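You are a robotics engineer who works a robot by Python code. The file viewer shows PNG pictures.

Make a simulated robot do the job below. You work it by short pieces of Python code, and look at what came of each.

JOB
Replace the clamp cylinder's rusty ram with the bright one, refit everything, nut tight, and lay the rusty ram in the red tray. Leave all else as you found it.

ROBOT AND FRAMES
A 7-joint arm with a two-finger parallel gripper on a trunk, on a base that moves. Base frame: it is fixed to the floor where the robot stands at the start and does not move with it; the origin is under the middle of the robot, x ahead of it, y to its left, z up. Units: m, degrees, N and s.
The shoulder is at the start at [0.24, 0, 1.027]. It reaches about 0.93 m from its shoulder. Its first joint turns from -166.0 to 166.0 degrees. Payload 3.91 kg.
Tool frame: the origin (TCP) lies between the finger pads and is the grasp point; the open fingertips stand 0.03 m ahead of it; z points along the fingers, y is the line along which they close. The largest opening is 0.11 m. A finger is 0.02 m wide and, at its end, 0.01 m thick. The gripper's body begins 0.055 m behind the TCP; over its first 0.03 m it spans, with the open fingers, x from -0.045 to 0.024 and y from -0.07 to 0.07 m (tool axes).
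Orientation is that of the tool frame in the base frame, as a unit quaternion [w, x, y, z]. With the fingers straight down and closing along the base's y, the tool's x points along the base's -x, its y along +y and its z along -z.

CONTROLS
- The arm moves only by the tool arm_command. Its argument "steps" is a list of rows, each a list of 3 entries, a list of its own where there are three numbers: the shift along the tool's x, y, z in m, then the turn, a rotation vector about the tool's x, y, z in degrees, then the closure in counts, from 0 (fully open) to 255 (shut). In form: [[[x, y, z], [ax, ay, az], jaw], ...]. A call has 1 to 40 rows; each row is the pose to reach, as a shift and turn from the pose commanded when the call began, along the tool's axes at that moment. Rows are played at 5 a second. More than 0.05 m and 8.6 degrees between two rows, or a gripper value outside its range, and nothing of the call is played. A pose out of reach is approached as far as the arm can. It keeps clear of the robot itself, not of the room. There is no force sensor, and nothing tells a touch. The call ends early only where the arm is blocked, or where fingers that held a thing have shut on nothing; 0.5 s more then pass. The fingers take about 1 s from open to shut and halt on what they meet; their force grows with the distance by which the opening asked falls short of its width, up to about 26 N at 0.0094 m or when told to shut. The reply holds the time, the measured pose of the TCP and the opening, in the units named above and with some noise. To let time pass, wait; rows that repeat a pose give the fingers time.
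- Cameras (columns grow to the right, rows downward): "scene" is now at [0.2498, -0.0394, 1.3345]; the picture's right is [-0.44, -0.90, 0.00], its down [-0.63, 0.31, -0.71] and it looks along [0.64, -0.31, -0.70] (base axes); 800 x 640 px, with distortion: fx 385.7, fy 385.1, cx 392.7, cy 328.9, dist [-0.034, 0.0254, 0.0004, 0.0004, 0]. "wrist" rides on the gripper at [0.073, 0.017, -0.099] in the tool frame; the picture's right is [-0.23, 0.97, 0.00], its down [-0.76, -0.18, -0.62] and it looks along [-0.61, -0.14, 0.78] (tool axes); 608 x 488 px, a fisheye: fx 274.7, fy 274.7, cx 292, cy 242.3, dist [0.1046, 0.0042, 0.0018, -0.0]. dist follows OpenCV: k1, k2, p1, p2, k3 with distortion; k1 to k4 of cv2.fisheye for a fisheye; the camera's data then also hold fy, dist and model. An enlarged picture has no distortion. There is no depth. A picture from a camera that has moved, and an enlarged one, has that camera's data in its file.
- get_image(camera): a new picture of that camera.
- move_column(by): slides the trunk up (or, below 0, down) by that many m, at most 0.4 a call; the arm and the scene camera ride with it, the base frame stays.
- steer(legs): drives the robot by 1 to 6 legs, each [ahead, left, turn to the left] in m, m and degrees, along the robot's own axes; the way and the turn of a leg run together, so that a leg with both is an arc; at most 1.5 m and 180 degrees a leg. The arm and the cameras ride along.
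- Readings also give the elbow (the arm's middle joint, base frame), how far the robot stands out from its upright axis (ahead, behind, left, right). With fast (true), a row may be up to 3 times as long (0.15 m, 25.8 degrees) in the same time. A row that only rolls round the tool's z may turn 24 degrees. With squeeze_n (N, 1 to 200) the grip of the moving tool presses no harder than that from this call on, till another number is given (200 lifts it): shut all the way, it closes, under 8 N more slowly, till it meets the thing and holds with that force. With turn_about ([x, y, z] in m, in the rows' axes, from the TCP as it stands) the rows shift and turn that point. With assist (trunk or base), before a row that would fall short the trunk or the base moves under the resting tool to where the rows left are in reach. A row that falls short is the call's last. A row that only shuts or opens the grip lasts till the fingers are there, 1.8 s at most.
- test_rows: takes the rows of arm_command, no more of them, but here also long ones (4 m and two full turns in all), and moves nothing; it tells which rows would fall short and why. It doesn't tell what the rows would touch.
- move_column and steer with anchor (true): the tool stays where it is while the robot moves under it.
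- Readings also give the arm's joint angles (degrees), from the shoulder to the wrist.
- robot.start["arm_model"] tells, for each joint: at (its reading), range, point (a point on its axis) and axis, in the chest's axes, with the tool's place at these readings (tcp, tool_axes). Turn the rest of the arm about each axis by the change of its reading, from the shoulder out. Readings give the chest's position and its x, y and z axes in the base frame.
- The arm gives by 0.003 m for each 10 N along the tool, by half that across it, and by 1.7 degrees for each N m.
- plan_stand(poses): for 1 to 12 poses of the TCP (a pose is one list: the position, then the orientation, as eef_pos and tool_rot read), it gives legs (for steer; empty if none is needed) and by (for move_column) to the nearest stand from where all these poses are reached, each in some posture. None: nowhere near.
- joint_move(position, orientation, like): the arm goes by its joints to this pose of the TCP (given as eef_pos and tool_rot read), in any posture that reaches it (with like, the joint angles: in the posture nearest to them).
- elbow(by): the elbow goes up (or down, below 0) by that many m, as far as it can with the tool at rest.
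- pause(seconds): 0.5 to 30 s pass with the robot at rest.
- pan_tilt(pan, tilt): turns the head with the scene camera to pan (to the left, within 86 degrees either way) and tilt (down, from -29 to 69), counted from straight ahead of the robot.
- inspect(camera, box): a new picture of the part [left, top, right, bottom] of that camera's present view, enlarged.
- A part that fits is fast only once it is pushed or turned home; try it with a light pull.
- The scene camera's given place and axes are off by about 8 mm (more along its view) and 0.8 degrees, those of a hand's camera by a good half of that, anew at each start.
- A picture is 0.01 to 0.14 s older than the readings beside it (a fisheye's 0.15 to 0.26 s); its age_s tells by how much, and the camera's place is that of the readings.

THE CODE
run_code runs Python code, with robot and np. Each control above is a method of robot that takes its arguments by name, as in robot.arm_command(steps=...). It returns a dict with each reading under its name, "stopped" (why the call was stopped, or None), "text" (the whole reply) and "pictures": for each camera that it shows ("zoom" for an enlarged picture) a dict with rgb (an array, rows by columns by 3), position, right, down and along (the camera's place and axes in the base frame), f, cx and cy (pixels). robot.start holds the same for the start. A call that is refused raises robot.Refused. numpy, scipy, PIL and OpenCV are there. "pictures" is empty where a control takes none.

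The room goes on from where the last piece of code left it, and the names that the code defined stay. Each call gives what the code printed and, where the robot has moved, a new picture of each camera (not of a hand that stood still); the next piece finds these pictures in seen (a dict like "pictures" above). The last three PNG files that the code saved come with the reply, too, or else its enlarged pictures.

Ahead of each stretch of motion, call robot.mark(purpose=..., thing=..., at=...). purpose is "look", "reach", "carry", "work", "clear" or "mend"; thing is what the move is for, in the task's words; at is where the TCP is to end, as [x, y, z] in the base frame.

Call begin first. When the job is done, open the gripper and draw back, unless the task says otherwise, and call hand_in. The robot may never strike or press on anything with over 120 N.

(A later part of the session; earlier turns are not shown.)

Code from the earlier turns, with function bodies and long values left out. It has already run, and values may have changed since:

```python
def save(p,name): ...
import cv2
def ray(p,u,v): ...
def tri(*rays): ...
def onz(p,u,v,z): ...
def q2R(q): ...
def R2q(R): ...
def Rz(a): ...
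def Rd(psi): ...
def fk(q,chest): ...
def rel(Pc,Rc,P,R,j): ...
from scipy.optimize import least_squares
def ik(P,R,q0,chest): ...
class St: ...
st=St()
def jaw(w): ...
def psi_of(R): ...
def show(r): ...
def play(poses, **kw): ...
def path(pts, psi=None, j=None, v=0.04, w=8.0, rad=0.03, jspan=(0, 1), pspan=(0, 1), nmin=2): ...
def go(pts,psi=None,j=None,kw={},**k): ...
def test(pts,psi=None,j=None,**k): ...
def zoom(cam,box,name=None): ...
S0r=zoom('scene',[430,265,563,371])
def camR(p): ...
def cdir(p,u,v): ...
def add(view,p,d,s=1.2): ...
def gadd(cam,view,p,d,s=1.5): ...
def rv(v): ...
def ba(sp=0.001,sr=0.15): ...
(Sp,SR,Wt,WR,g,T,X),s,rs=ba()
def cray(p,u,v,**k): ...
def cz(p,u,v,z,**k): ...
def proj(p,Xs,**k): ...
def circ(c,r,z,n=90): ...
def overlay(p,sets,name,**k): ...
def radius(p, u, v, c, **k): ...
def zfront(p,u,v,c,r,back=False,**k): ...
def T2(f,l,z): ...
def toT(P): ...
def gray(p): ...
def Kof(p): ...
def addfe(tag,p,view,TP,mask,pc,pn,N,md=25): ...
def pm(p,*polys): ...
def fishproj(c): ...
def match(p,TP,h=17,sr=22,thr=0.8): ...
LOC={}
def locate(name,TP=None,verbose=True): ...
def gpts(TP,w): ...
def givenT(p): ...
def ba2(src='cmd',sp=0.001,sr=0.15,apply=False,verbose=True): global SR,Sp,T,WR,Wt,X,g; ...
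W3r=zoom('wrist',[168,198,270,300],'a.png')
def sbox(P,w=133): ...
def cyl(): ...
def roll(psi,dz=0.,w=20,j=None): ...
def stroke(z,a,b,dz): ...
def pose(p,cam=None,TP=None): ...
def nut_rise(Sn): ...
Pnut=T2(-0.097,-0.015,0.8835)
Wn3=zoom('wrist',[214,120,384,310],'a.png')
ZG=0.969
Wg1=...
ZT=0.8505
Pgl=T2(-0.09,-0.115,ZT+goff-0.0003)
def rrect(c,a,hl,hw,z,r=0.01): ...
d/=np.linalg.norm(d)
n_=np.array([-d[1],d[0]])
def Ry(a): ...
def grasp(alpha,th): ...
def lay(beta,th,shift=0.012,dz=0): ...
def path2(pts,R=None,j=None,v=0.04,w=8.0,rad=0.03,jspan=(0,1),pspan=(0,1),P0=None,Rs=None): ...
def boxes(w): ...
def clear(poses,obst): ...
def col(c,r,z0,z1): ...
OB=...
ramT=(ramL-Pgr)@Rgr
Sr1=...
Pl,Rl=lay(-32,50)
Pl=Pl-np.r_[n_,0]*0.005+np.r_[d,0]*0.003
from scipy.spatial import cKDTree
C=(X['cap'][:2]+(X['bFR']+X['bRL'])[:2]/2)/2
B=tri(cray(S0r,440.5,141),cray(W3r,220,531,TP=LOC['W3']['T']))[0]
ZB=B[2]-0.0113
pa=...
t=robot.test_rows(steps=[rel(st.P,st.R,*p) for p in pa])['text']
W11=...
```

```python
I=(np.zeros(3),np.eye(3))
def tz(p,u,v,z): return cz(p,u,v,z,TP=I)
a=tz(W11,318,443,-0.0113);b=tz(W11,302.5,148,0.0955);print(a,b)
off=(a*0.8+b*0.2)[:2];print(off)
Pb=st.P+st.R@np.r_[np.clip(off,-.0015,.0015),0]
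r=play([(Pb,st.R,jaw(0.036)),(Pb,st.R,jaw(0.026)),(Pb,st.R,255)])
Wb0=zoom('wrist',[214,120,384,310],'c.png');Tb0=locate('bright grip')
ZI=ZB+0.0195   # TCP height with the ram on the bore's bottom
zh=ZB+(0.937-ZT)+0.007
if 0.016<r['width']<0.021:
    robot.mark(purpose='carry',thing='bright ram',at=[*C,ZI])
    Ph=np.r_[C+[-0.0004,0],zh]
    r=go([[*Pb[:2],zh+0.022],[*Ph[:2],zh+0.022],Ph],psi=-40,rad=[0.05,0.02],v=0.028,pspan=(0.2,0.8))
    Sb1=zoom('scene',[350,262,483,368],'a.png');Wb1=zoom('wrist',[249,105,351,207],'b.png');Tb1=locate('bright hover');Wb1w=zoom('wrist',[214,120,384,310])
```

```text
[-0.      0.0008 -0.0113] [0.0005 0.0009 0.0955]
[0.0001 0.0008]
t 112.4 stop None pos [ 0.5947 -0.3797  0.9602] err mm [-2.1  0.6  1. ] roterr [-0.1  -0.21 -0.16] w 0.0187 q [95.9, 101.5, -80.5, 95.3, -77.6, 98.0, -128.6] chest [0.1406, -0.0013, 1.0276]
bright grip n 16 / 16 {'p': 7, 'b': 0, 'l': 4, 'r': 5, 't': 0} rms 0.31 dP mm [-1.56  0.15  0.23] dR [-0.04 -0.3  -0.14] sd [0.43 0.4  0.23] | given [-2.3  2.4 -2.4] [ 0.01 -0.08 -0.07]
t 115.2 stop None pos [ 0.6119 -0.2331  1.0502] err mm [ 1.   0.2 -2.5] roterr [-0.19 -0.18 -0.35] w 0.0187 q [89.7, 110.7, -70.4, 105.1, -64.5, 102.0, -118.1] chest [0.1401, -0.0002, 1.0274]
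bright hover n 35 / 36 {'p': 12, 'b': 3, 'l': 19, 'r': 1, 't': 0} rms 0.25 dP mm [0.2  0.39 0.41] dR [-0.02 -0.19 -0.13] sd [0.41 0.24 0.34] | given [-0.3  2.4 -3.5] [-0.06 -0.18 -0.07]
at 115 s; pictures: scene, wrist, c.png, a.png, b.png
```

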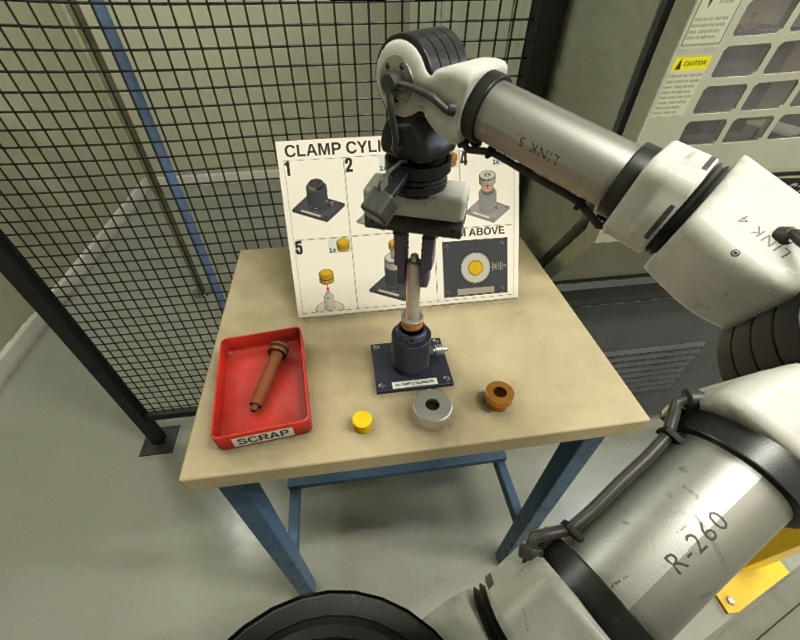

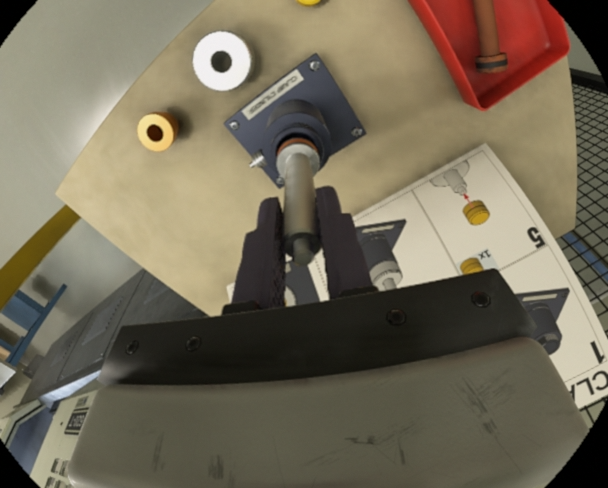

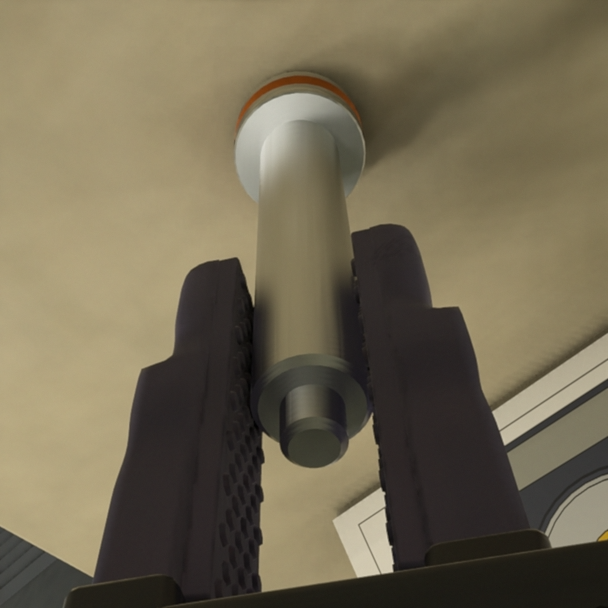

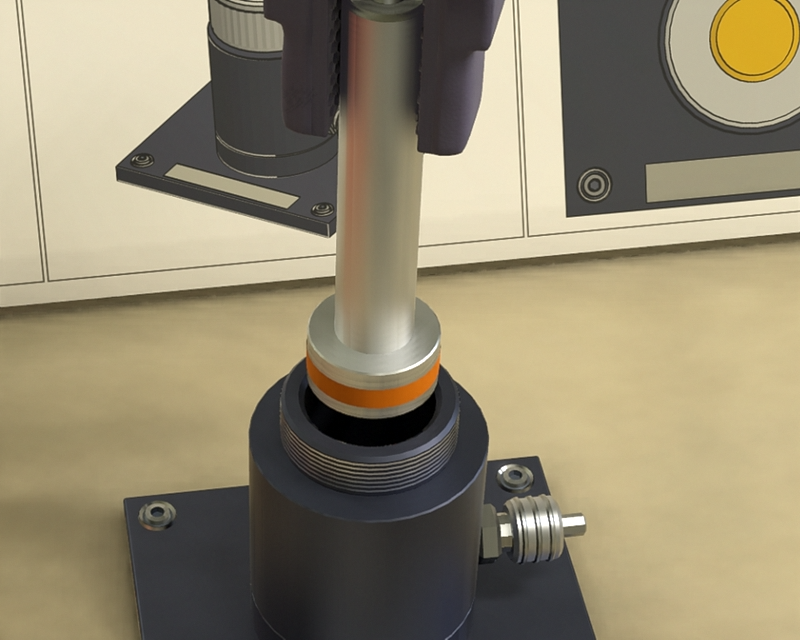

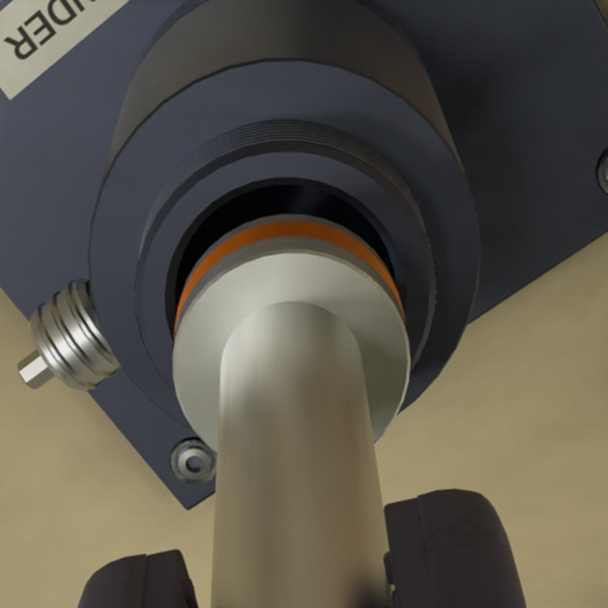

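```python
def fitcirc(obs,c0,r0,z0,fixr=False,fixz=False):
    rays=[cray(p,u,v,TP=TP) for p,TP,uvs in obs for u,v in uvs]
    def f(x):
        out=[np.linalg.norm((o+d*(x[2]-o[2])/d[2])[:2]-x[:2])-x[3] for o,d in rays]
        return np.r_[out,(x[3]-r0)*(10 if fixr else .001),(x[2]-z0)*(10 if fixz else .001)]*1000
    s=least_squares(f,[*c0[:2],z0,r0],x_scale=1e-3);return s.x,np.abs(s.fun).max().round(2)
print('piston',fitcirc([(Sb1,None,[(307,332),(441,334),(374,376),(325,363),(425,361),(325,301),(425,303)]),(Wb1,Tb1,[(173,360),(411,365),(293,251),(205,287),(380,289),(200,435),(385,432)])],C,.016,.956))
print('body',fitcirc([(Sb1,None,[(249,436),(489,438),(370,521),(280,494),(460,493),(270,389),(470,391)]),(Wb1,Tb1,[(89,255),(481,250),(290,59),(150,111),(430,121),(140,390),(430,385)])],C,.03,.924))
print(Tb1[0],C)
overlay(Wb1,[circ(C,.03,.924),circ(C,.0222,.936),circ(C,.016,.957)],'a.png',TP=Tb1)
overlay(Sb1,[circ(C,.03,.924),circ(C,.0222,.936),circ(C,.016,.957)],'b.png')
```

```text
piston (array([ 0.6129, -0.2347,  0.9561,  0.0161]), np.float64(0.43))
body (array([ 0.6114, -0.2335,  0.923 ,  0.0299]), np.float64(0.5))
[ 0.6111 -0.2329  1.0532] [ 0.6113 -0.2333]
at 115 s; pictures: a.png, b.png
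```

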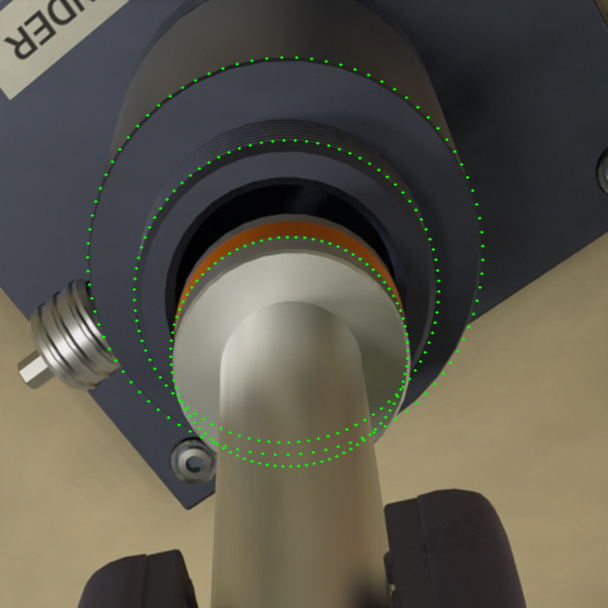

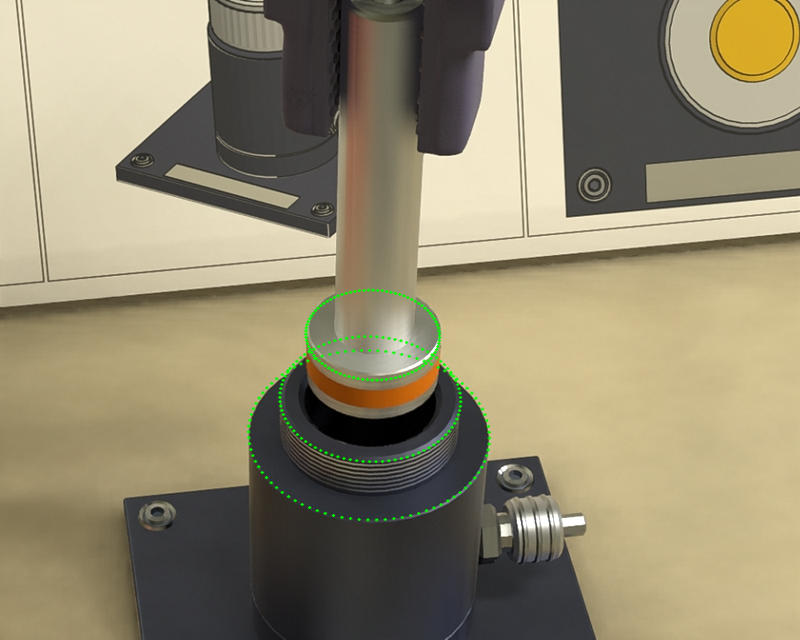

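```python
robot.mark(purpose='work',thing='bright ram',at=[*C,ZI])
Pe=st.P[:2]+[-0.0013,0.0010]
r=go([[*Pe,zh-0.004],[*Pe,zh-0.02]],v=0.006,rad=0.002)
zoom('scene',[350,262,483,368],'c.png')
if abs(r['eef_pos'][2]-st.P[2])<0.003:
    r=go([[*(Pe+[0.0007,-0.0005]),ZI-0.0005]],v=0.014)
Sb2=zoom('scene',[350,262,483,368],'a.png');Wb2=zoom('wrist',[214,120,384,310],'b.png');Tb2=locate('bright in')
```

```text
t 116.7 stop None pos [ 0.6102 -0.2333  1.0324] err mm [ 0.6 -1.  -0.3] roterr [ 0.03 -0.25 -0.13] w 0.0187 q [90.3, 109.2, -71.6, 107.2, -65.9, 100.5, -117.6] chest [0.1402, -0.0001, 1.0274]
t 118.5 stop None pos [ 0.6088 -0.2322  0.9786] err mm [-1.5  0.6  0.4] roterr [-0.23 -0.28 -0.13] w 0.0187 q [90.8, 105.3, -76.2, 111.7, -70.8, 96.5, -116.0] chest [0.14, -0.0001, 1.0275]
bright in n 32 / 32 {'p': 12, 'b': 3, 'l': 15, 'r': 2, 't': 0} rms 0.23 dP mm [0.41 0.13 1.47] dR [ 0.03 -0.13 -0.13] sd [0.17 0.13 0.26] | given [ 0.   2.9 -0.6] [-0.08 -0.28 -0.04]
at 118 s; pictures: scene, wrist, c.png, a.png, b.png
```

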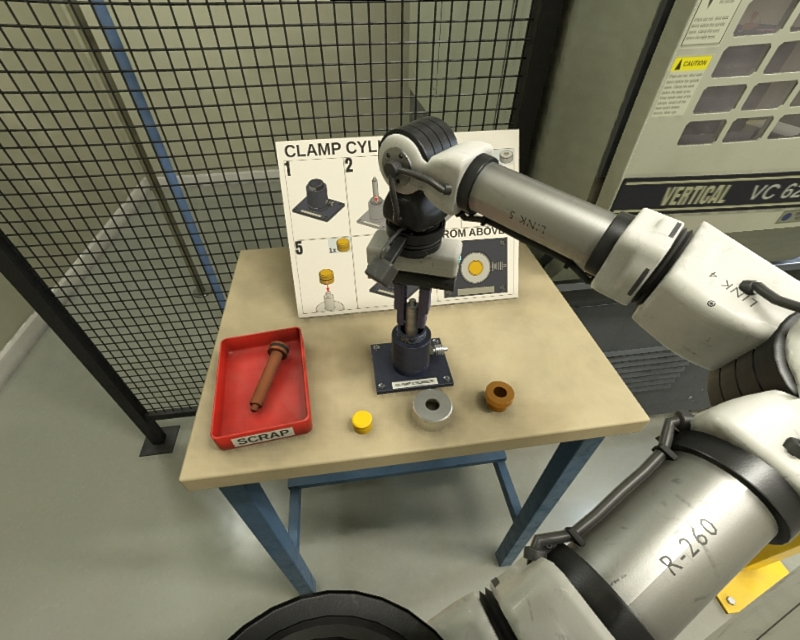

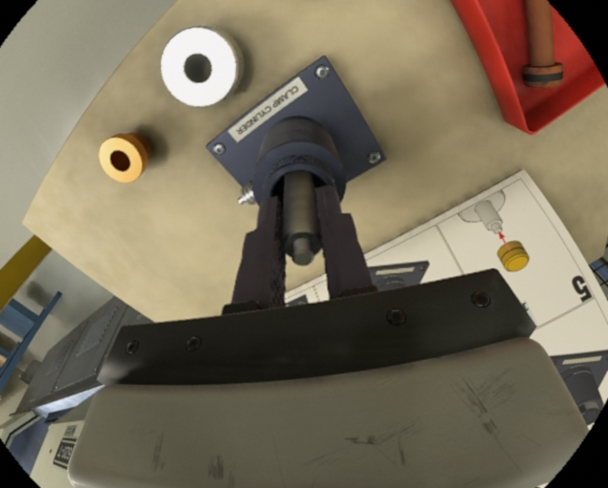

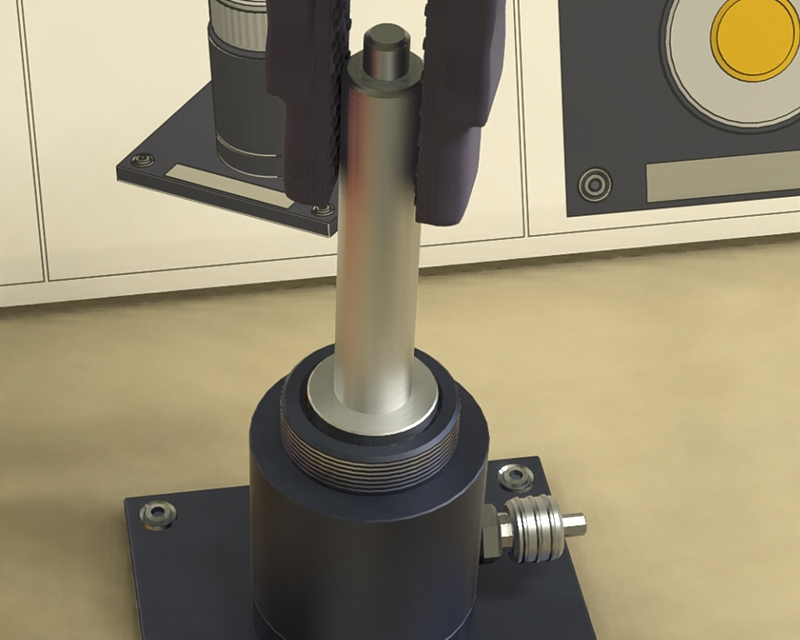

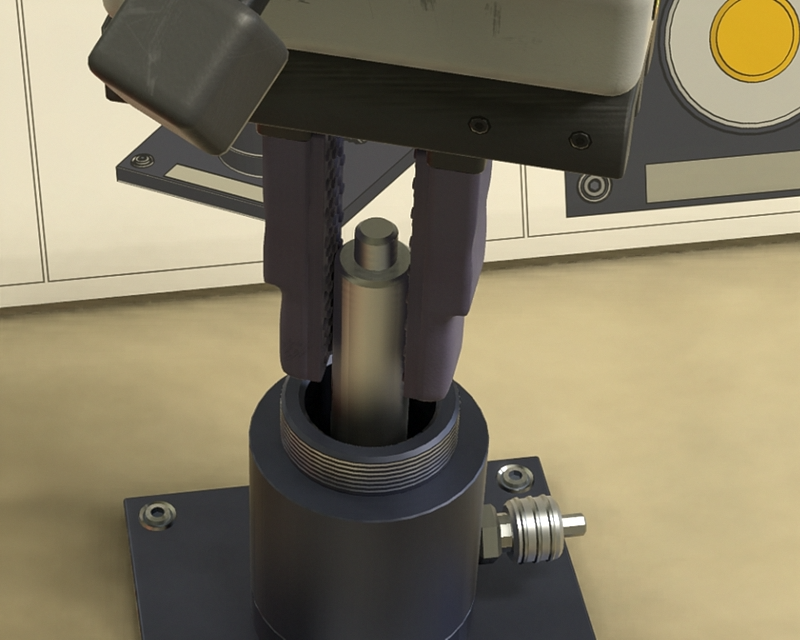

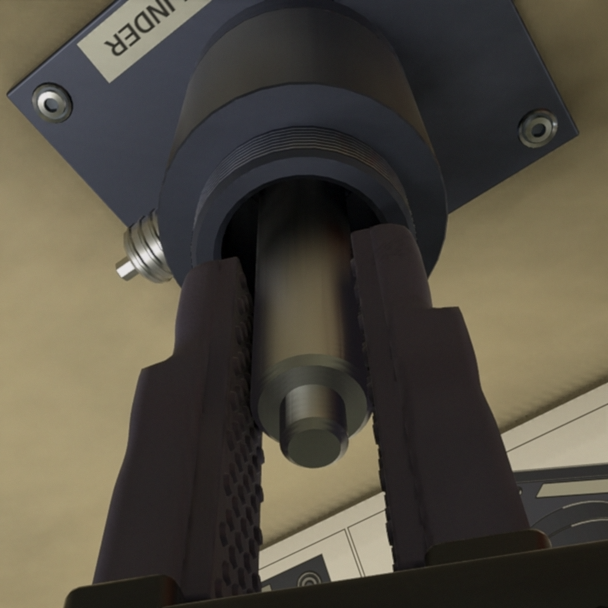

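```python
P_=st.P.copy()
r=play([(P_-[0,0,0.002],st.R,255),(P_-[0,0,0.004],st.R,255)])
Sb3=zoom('scene',[350,262,483,368]);Tb3=locate('bright press');LOC.pop('bright press');print(Tb2[0],Tb3[0])
robot.mark(purpose='clear',thing='bright ram',at=[*C,1.04])
r=play([(P_+[0,0,0.0005],st.R,jaw(0.02)),(P_+[0,0,0.0005],st.R,jaw(0.04))])
Sb4=zoom('scene',[350,262,483,368],'c.png');Wb4=zoom('wrist',[214,120,384,310]);Tb4=locate('bright rel')
robot.mark(purpose='reach',thing='bronze gland',at=list(Pgl))
r=go([[*P_[:2],1.045],T2(-0.055,-0.07,1.04),Pgl+[0,0,0.08],Pgl+[0,0,-0.0015]],v=0.035,rad=[0.022,0.04,0.04],psi=-50,pspan=(0.25,0.8),j=jaw(0.06),jspan=(0,0.4))
S12=zoom('scene',sbox(Pgl-[0,0,.02]),'a.png');W12=zoom('wrist',[214,120,384,310],'b.png')
```

```text
t 119.0 stop None pos [ 0.6088 -0.2322  0.9786] err mm [-1.5  0.6  4.4] roterr [-0.23 -0.28 -0.13] w 0.0187 q [90.7, 105.3, -76.3, 111.6, -70.9, 96.5, -116.0] chest [0.1396, 0.0001, 1.0277]
bright press n 32 / 32 {'p': 12, 'b': 3, 'l': 15, 'r': 2, 't': 0} rms 0.29 dP mm [-0.15  0.38  5.47] dR [-0.04 -0.24 -0.13] sd [0.18 0.13 0.27] | given [-0.   2.8  3.3] [-0.09 -0.26 -0.05]
[ 0.6107 -0.2326  0.9797] [ 0.6102 -0.2324  0.9797]
t 119.7 stop None pos [ 0.6091 -0.2324  0.9785] err mm [-1.2  0.4 -0.2] roterr [ 0.04  0.11 -0.13] w 0.0398 q [90.5, 105.3, -76.3, 111.3, -70.6, 96.8, -116.1] chest [0.1399, -0.0001, 1.0273]
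bright rel n 32 / 32 {'p': 12, 'b': 3, 'l': 15, 'r': 2, 't': 0} rms 0.25 dP mm [0.26 0.19 0.55] dR [ 0.06  0.1  -0.15] sd [0.17 0.13 0.26] | given [-1.2  2.5 -2.4] [ 0.07  0.15 -0.11]
t 122.6 stop None pos [ 0.4899 -0.3137  0.8981] err mm [-0.6  1.2  0.1] roterr [ 0.1  -0.05  0.1 ] w 0.0598 q [113.4, 96.1, -81.2, 122.5, -80.1, 94.0, -120.1] chest [0.14, -0.0001, 1.0277]
at 123 s; pictures: scene, wrist, c.png, a.png, b.png
```

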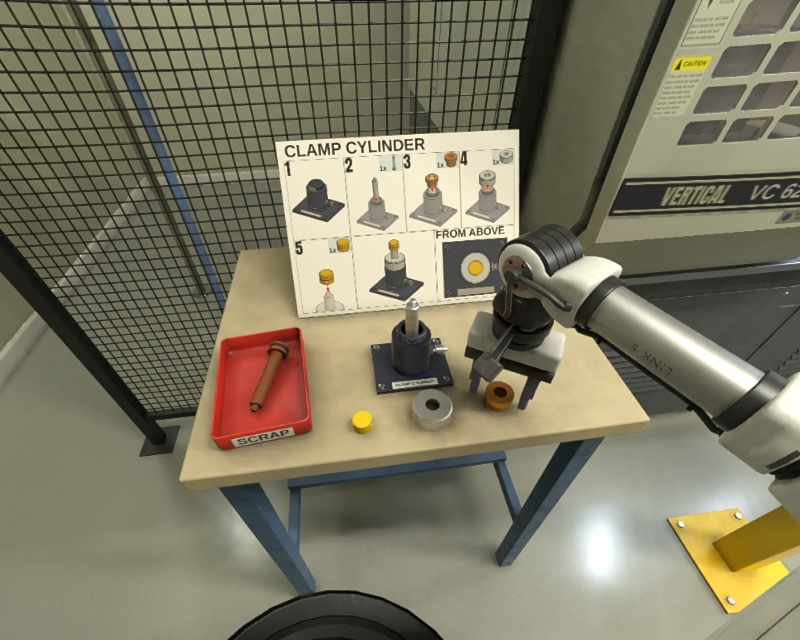

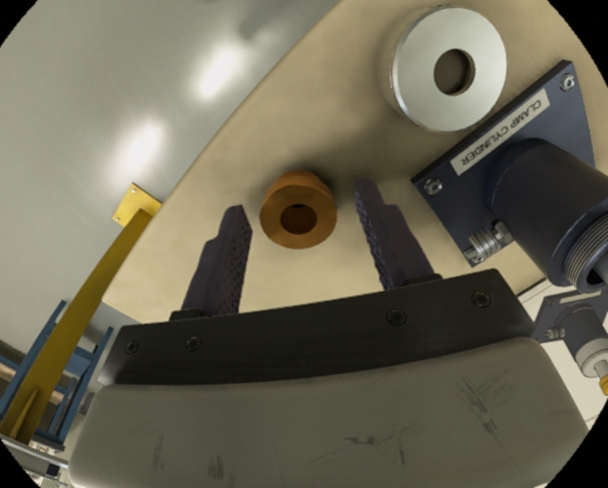

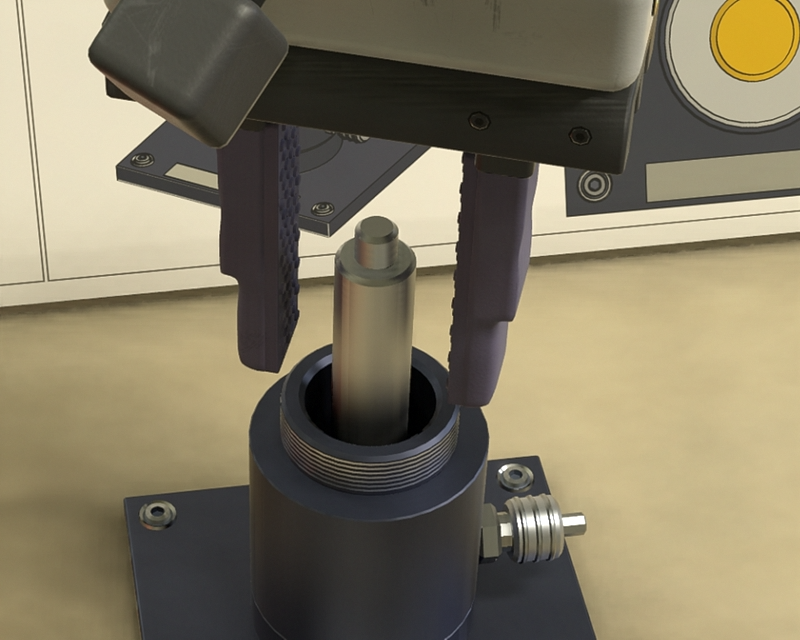

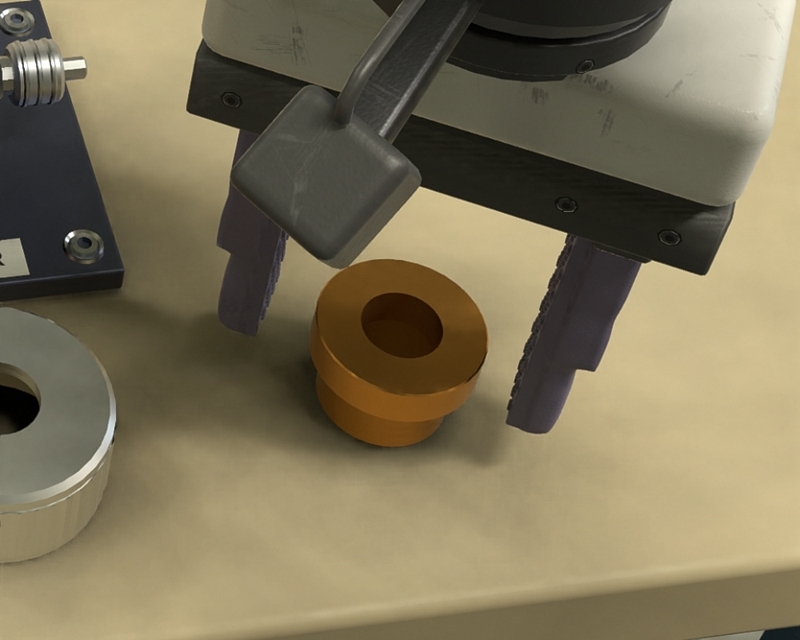

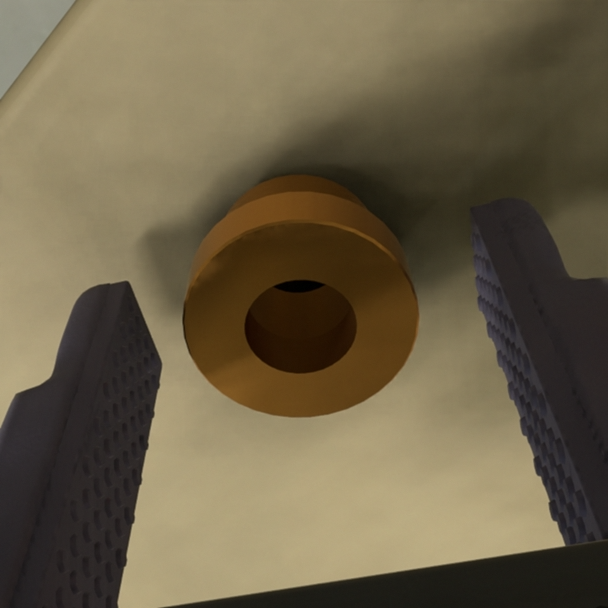

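```python
from scipy.ndimage import map_coordinates
def edges(p,TP,c,r,z,sr=6,n=60,arc=None):
    Xs=circ(c,r,z,n);U=proj(p,Xs,TP=TP);U2=proj(p,circ(c,r*1.05,z,n),TP=TP)
    tg=np.roll(U,-1,0)-np.roll(U,1,0);N=np.c_[tg[:,1],-tg[:,0]];N/=np.linalg.norm(N,axis=1)[:,None]
    im=cv2.GaussianBlur(p['rgb'].astype(np.float32),(0,0),0.8);out=[];t=np.arange(-sr,sr+.01,.25)
    for i,(u,nn) in enumerate(zip(U,N)):
        q=u+t[:,None]*nn
        if q.min()<1 or q[:,0].max()>im.shape[1]-2 or q[:,1].max()>im.shape[0]-2: continue
        v=np.array([map_coordinates(im[...,k],[q[:,1],q[:,0]],order=1) for k in range(3)]);gq=np.linalg.norm(v[:,4:]-v[:,:-4],axis=0);k=gq.argmax()
        if gq[k]>3 and 0<k<len(gq)-1: out.append(tuple(q[k+2]))
    return out
def autocirc(views,c,r,z,fixr=True,fixz=False,srs=(8,4,2.5),draw=None):
    x=np.r_[c[:2],z,r]
    for sr in srs:
        obs=[(p,TP,edges(p,TP,x[:2],x[3],x[2],sr)) for p,TP in views]
        rays=[cray(p,u,v,TP=TP) for p,TP,uvs in obs for u,v in uvs];O=np.array([a for a,b in rays]);D=np.array([b for a,b in rays])
        def f(x): return np.r_[np.linalg.norm((O+D*((x[2]-O[:,2])/D[:,2])[:,None])[:,:2]-x[:2],axis=1)-x[3]]*1000
        free=[0,1]+([] if fixz else [2])+([] if fixr else [3])
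        def ff(y):
            xx=x.copy();xx[free]=y;return f(xx)
        s=least_squares(ff,x[free],x_scale=1e-3,loss='cauchy',f_scale=0.03*sr);x[free]=s.x
    if draw:
        for (p,TP),nm in zip(views,draw): overlay(p,[circ(x[:2],x[3],x[2],50)],nm,TP=TP)
    return x,len(s.fun),round(float(np.median(np.abs(s.fun))),3)
def ini(p,pts,r,z): return fitcirc([(p,I,pts)],[0,0],r,z,fixr=True)[0]
x0=ini(Wg1,[(192,305),(424,305),(307,209),(305,408)],.0205,.022);ga=autocirc([(Wg1,I)],x0,.0205,x0[2],draw=['a.png']);print(ga)
x0=ini(W12,[(183,315),(419,315),(300,220),(299,417)],.0205,.022);gb=autocirc([(W12,I)],x0,.0205,x0[2],draw=['b.png']);print(gb)
Sb5=zoom('scene',[350,262,483,368],'c.png')
```

```text
(array([-0.0017, -0.0004,  0.0238,  0.0205]), 49, 0.051)
(array([-0.0027, -0.0018,  0.0227,  0.0205]), 50, 0.055)
at 123 s; pictures: a.png, b.png, c.png
```

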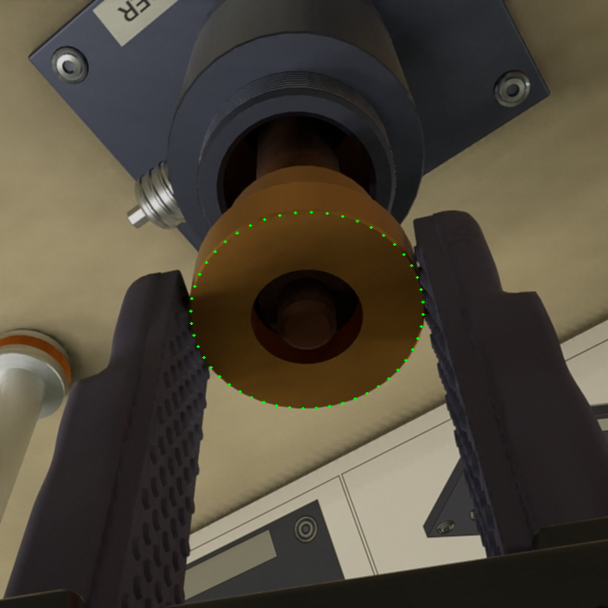

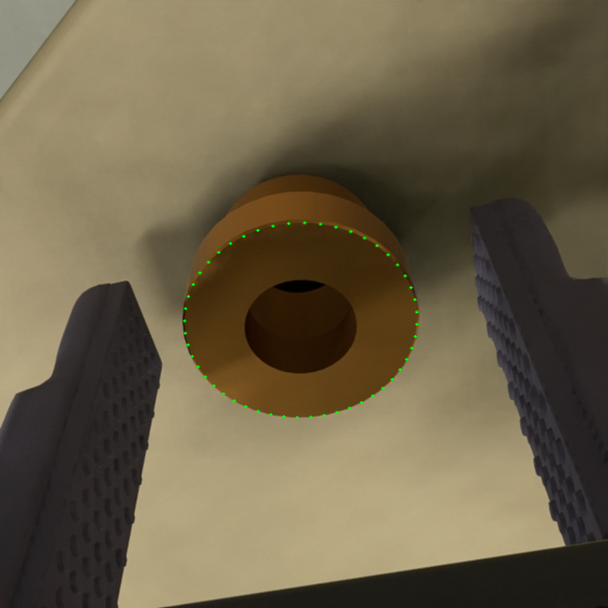

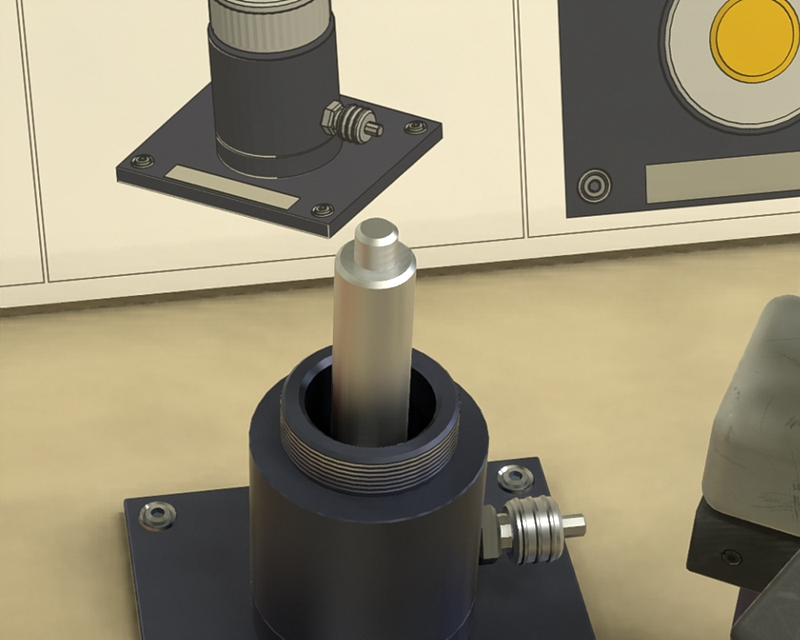

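```python
P_=st.P+st.R@np.array([-0.0012,-0.0015,-0.0011])
r=play([(P_,st.R,jaw(0.05)),(P_,st.R,255)])
Wg2=zoom('wrist',[214,120,384,310],'c.png');print(autocirc([(Wg2,I)],ga[0],.0205,ga[0][2]))
robot.mark(purpose='carry',thing='bronze gland',at=[*C,ZG])
Ph=np.r_[C+[-0.0003,-0.0001],1.0345]
if 0.038<r['width']<0.042:
    r=go([P_+[0,0,0.10],T2(-0.05,-0.064,1.06),[*Ph[:2],1.06],Ph],v=0.03,rad=[0.04,0.04,0.015],psi=-40,pspan=(0.2,0.8))
    Sg3=zoom('scene',[350,240,483,346],'a.png');Wg3=zoom('wrist',[214,120,384,310],'b.png');Tg3=locate('gland hover')
    gc=autocirc([(Wg3,I)],ga[0],.0205,ga[0][2]);print(gc)
    T0_=LOC['gland grip']['T']
    print('gland now',Tg3[0]+Tg3[1]@gc[0][:3],'when seated',T0_[0]+T0_[1]@ga[0][:3])
```

```text
t 123.7 stop None pos [ 0.4891 -0.3164  0.8978] err mm [-1.   0.3 -1.3] roterr [ 0.1  -0.05  0.1 ] w 0.0403 q [113.4, 96.0, -81.2, 122.3, -80.1, 94.1, -120.3] chest [0.14, -0.0001, 1.0277]
(array([-0.0015, -0.0004,  0.0225,  0.0205]), 52, 0.054)
t 126.5 stop None pos [ 0.6099 -0.2329  1.0347] err mm [-1.1  0.5  0.2] roterr [ 0.19  0.18 -0.09] w 0.0403 q [90.2, 109.6, -71.9, 106.8, -65.5, 100.6, -117.9] chest [0.1401, -0.0002, 1.0276]
gland hover n 36 / 36 {'p': 12, 'b': 3, 'l': 16, 'r': 5, 't': 0} rms 0.22 dP mm [-0.86 -0.63  1.11] dR [ 0.16  0.12 -0.1 ] sd [0.34 0.16 0.32] | given [-1.9  1.  -3.1] [0.22 0.13 0.02]
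(array([-0.0016, -0.0004,  0.0225,  0.0205]), 49, 0.067)
gland now [ 0.6111 -0.2353  1.0131] when seated [ 0.6126 -0.2344  0.9451]
at 127 s; pictures: scene, wrist, c.png, a.png, b.png
```

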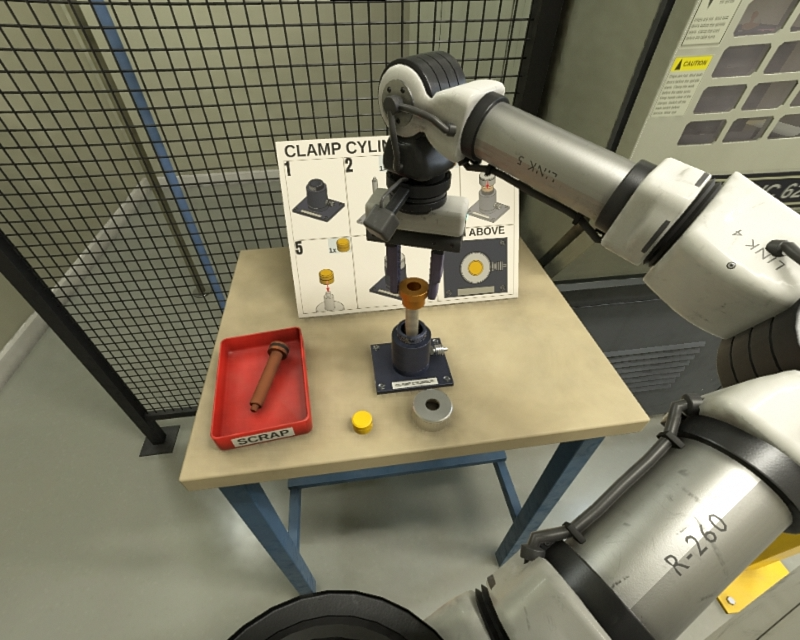

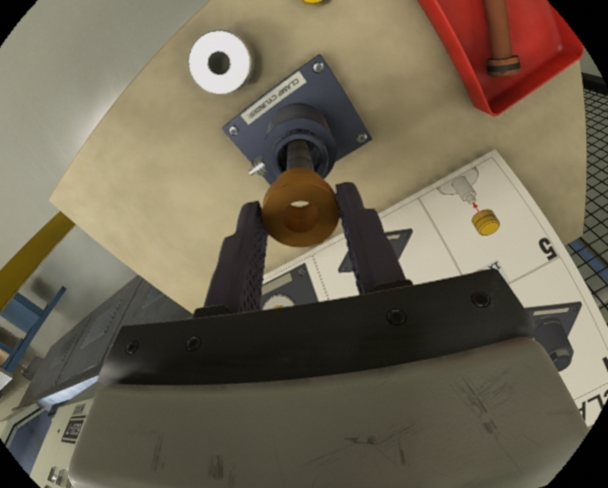

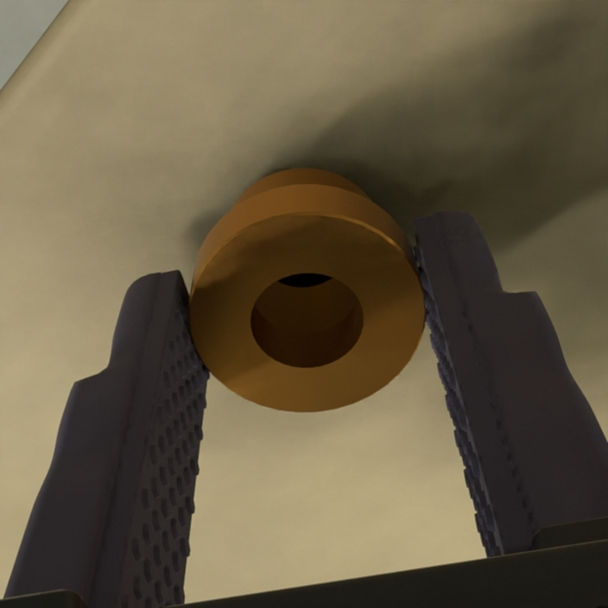

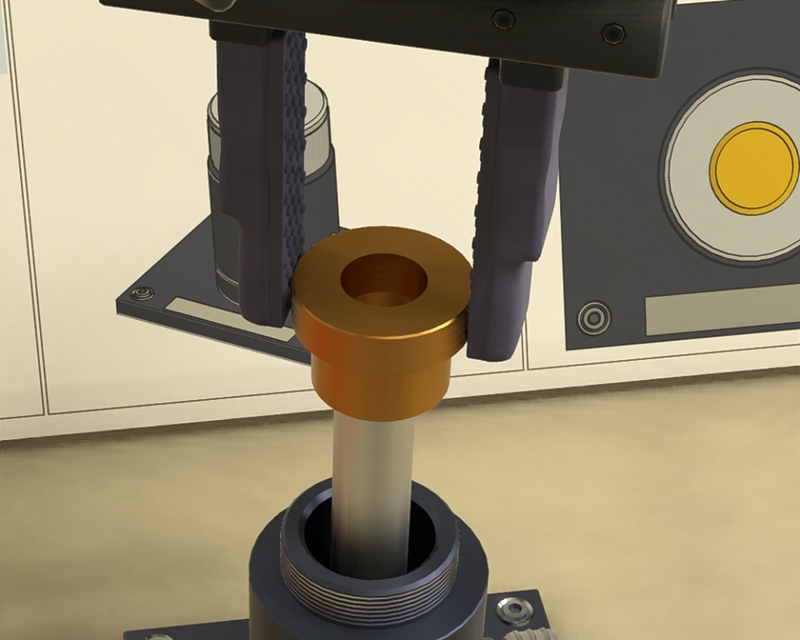

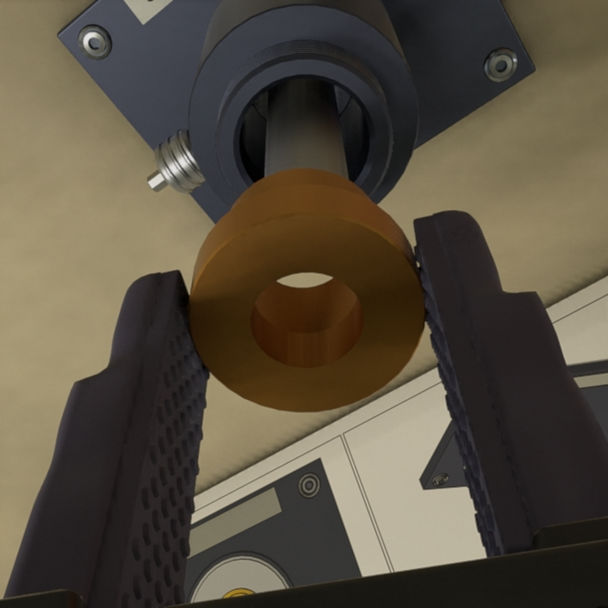

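```python
robot.mark(purpose='work',thing='bronze gland',at=[*C,0.9676])
Pe=st.P[:2]+[0.0010,0.0008]
r=go([[*Pe,1.032],[*Pe,1.018]],v=0.005,rad=0.001)
Tg4=locate('gland mid');zoom('scene',[350,262,483,368],'c.png')
gc=autocirc([(zoom('wrist',[214,120,384,310]),I)],gc[0],.0205,gc[0][2]);print(gc)
if abs(Tg4[0][2]-st.P[2])<0.002 and abs(gc[0][2]-0.0225)<0.0015:
    r=go([[*(Pe+[-0.0004,-0.0004]),0.966]],v=0.009)
Sg5=zoom('scene',[350,262,483,368],'a.png');Wg5=zoom('wrist',[214,120,384,310],'b.png');Tg5=locate('gland in');print(Tg5[0])
```

```text
t 128.0 stop None pos [ 0.6117 -0.2319  1.0177] err mm [-0.3  0.7 -0.3] roterr [ 0.19  0.18 -0.09] w 0.0403 q [90.0, 108.5, -73.4, 107.9, -66.9, 99.4, -117.3] chest [0.1401, -0.0002, 1.0276]
gland mid n 36 / 36 {'p': 12, 'b': 3, 'l': 16, 'r': 5, 't': 0} rms 0.26 dP mm [-0.37 -0.89  1.12] dR [ 0.17  0.13 -0.09] sd [0.28 0.14 0.29] | given [-0.5  1.5 -2. ] [ 0.22  0.17 -0.02]
(array([-0.0015, -0.0004,  0.0225,  0.0205]), 49, 0.056)
t 130.1 stop None pos [ 0.6108 -0.2321  0.9675] err mm [-0.8  0.9  1.5] roterr [ 0.25  0.03 -0.09] w 0.0403 q [90.6, 104.7, -77.8, 111.8, -71.6, 95.5, -116.2] chest [0.1399, -0.0001, 1.0277]
gland in n 31 / 31 {'p': 12, 'b': 3, 'l': 15, 'r': 1, 't': 0} rms 0.24 dP mm [ 0.18 -0.32  1.68] dR [ 0.13  0.17 -0.09] sd [0.14 0.13 0.24] | given [-0.4  2.6 -1. ] [ 0.15  0.03 -0.06]
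[ 0.6118 -0.2333  0.9677]
at 130 s; pictures: scene, wrist, c.png, a.png, b.png
```

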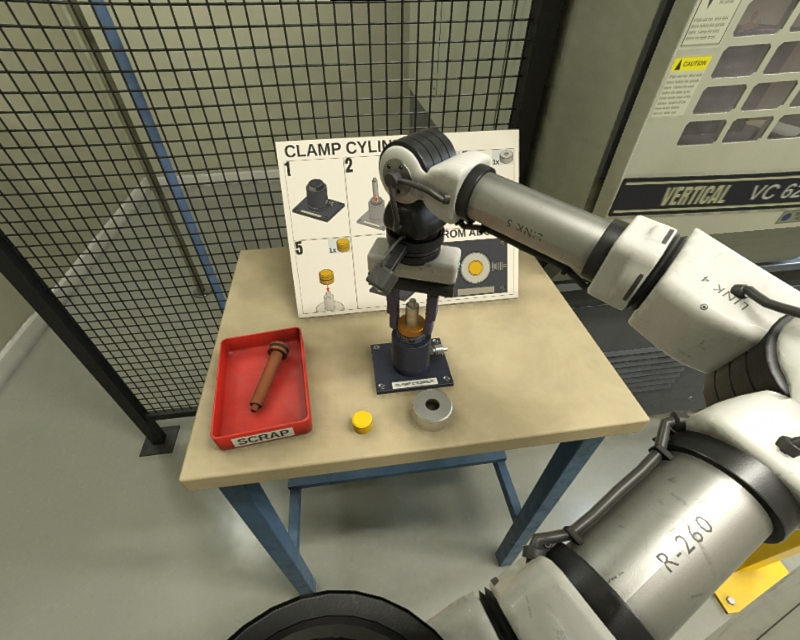

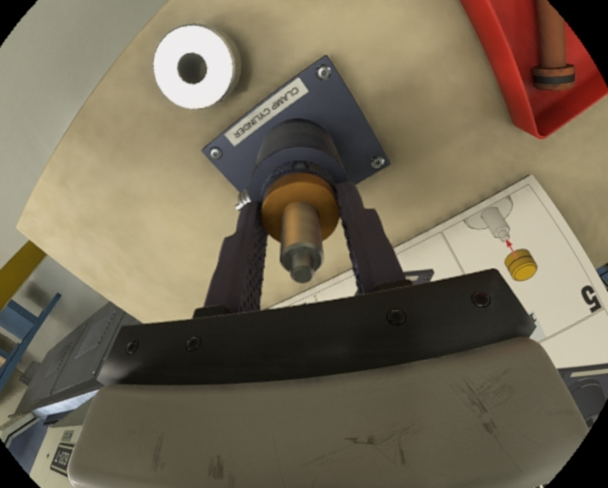

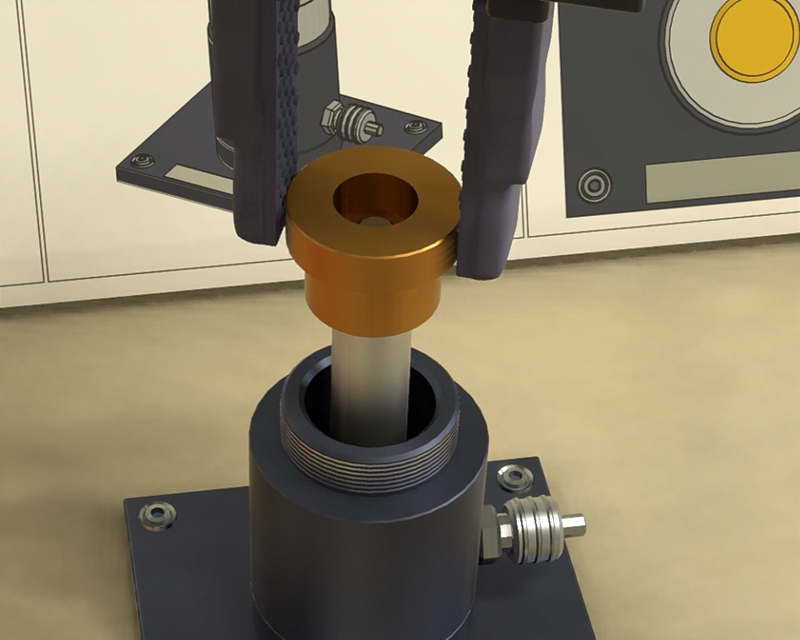

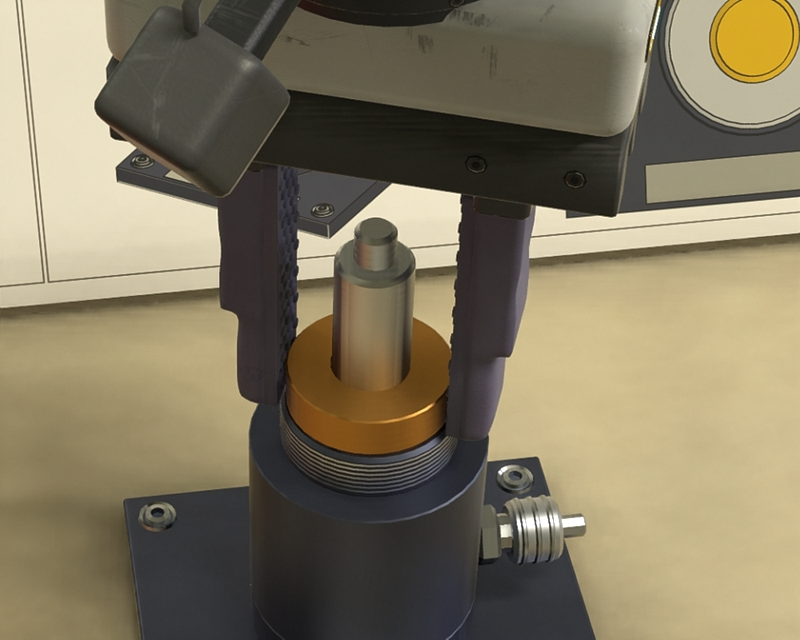

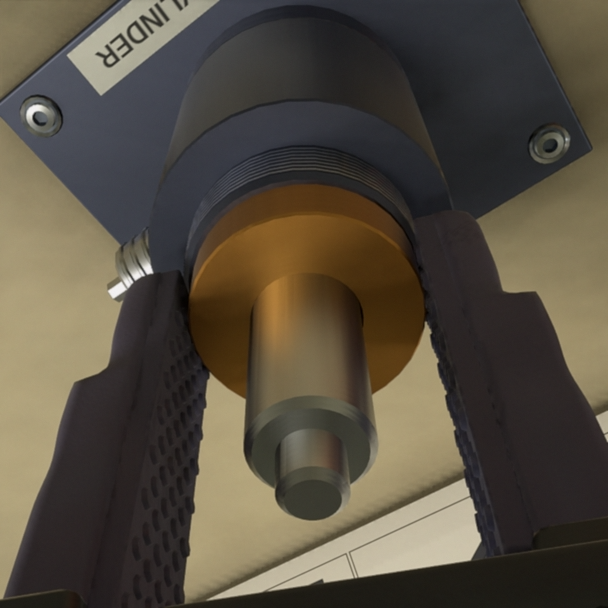

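```python
P_=st.P.copy()
r=play([(P_-[0,0,0.0015],st.R,255),(P_-[0,0,0.003],st.R,255)])
Tx=locate('x');LOC.pop('x');print(Tx[0])
robot.mark(purpose='clear',thing='bronze gland',at=[*C,1.04])
r=play([(P_+[0,0,0.0015],st.R,jaw(0.042)),(P_+[0,0,0.0015],st.R,jaw(0.06))])
robot.mark(purpose='reach',thing='nut',at=list(Pnut))
r=go([[*P_[:2],1.045],T2(-0.06,-0.009,1.04),Pnut+[0,0,0.09],Pnut+[-0.0004,-0.0004,0.0008]],v=0.035,rad=[0.022,0.03,0.04],psi=-20,pspan=(0.25,0.8),j=jaw(0.076),jspan=(0,0.4))
S13=zoom('scene',sbox(Pnut-[0,0,.01]),'a.png');W13=zoom('wrist',[214,120,384,310],'b.png')
x0=ini(Wn3,[(142,360),(478,355),(310,223),(310,493)],.0268,.005);na=autocirc([(Wn3,I)],x0,.0268,x0[2],srs=(4,3,2),draw=['c.png']);print(na)
```

```text
t 130.7 stop None pos [ 0.6108 -0.2321  0.9674] err mm [-0.8  0.9  4.4] roterr [ 0.25  0.03 -0.09] w 0.0403 q [90.5, 104.7, -77.8, 111.7, -71.7, 95.5, -116.2] chest [0.1388, -0.0011, 1.0281]
x n 31 / 31 {'p': 12, 'b': 3, 'l': 15, 'r': 1, 't': 0} rms 0.28 dP mm [ 0.05 -0.35  4.61] dR [ 0.17 -0.03 -0.08] sd [0.15 0.14 0.25] | given [-0.4  2.7  2. ] [ 0.17 -0.02 -0.06]
[ 0.6117 -0.2333  0.9676]
t 131.4 stop None pos [ 0.6131 -0.2338  0.9665] err mm [ 1.5 -0.8 -1. ] roterr [ 0.25  0.03 -0.09] w 0.0605 q [90.5, 104.7, -77.8, 111.6, -71.6, 95.5, -116.3] chest [0.14, -0.0006, 1.0279]
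t 134.0 stop None pos [ 0.5147 -0.2172  0.8815] err mm [ 0.4  0.8 -1.3] roterr [-0.04 -0.23  0.19] w 0.0758 q [105.1, 94.1, -81.2, 132.5, -81.1, 93.4, -132.1] chest [0.14, -0.0006, 1.0275]
(array([-0.001 , -0.0003,  0.0061,  0.0268]), 55, 0.039)
at 134 s; pictures: scene, wrist, a.png, b.png, c.png
```

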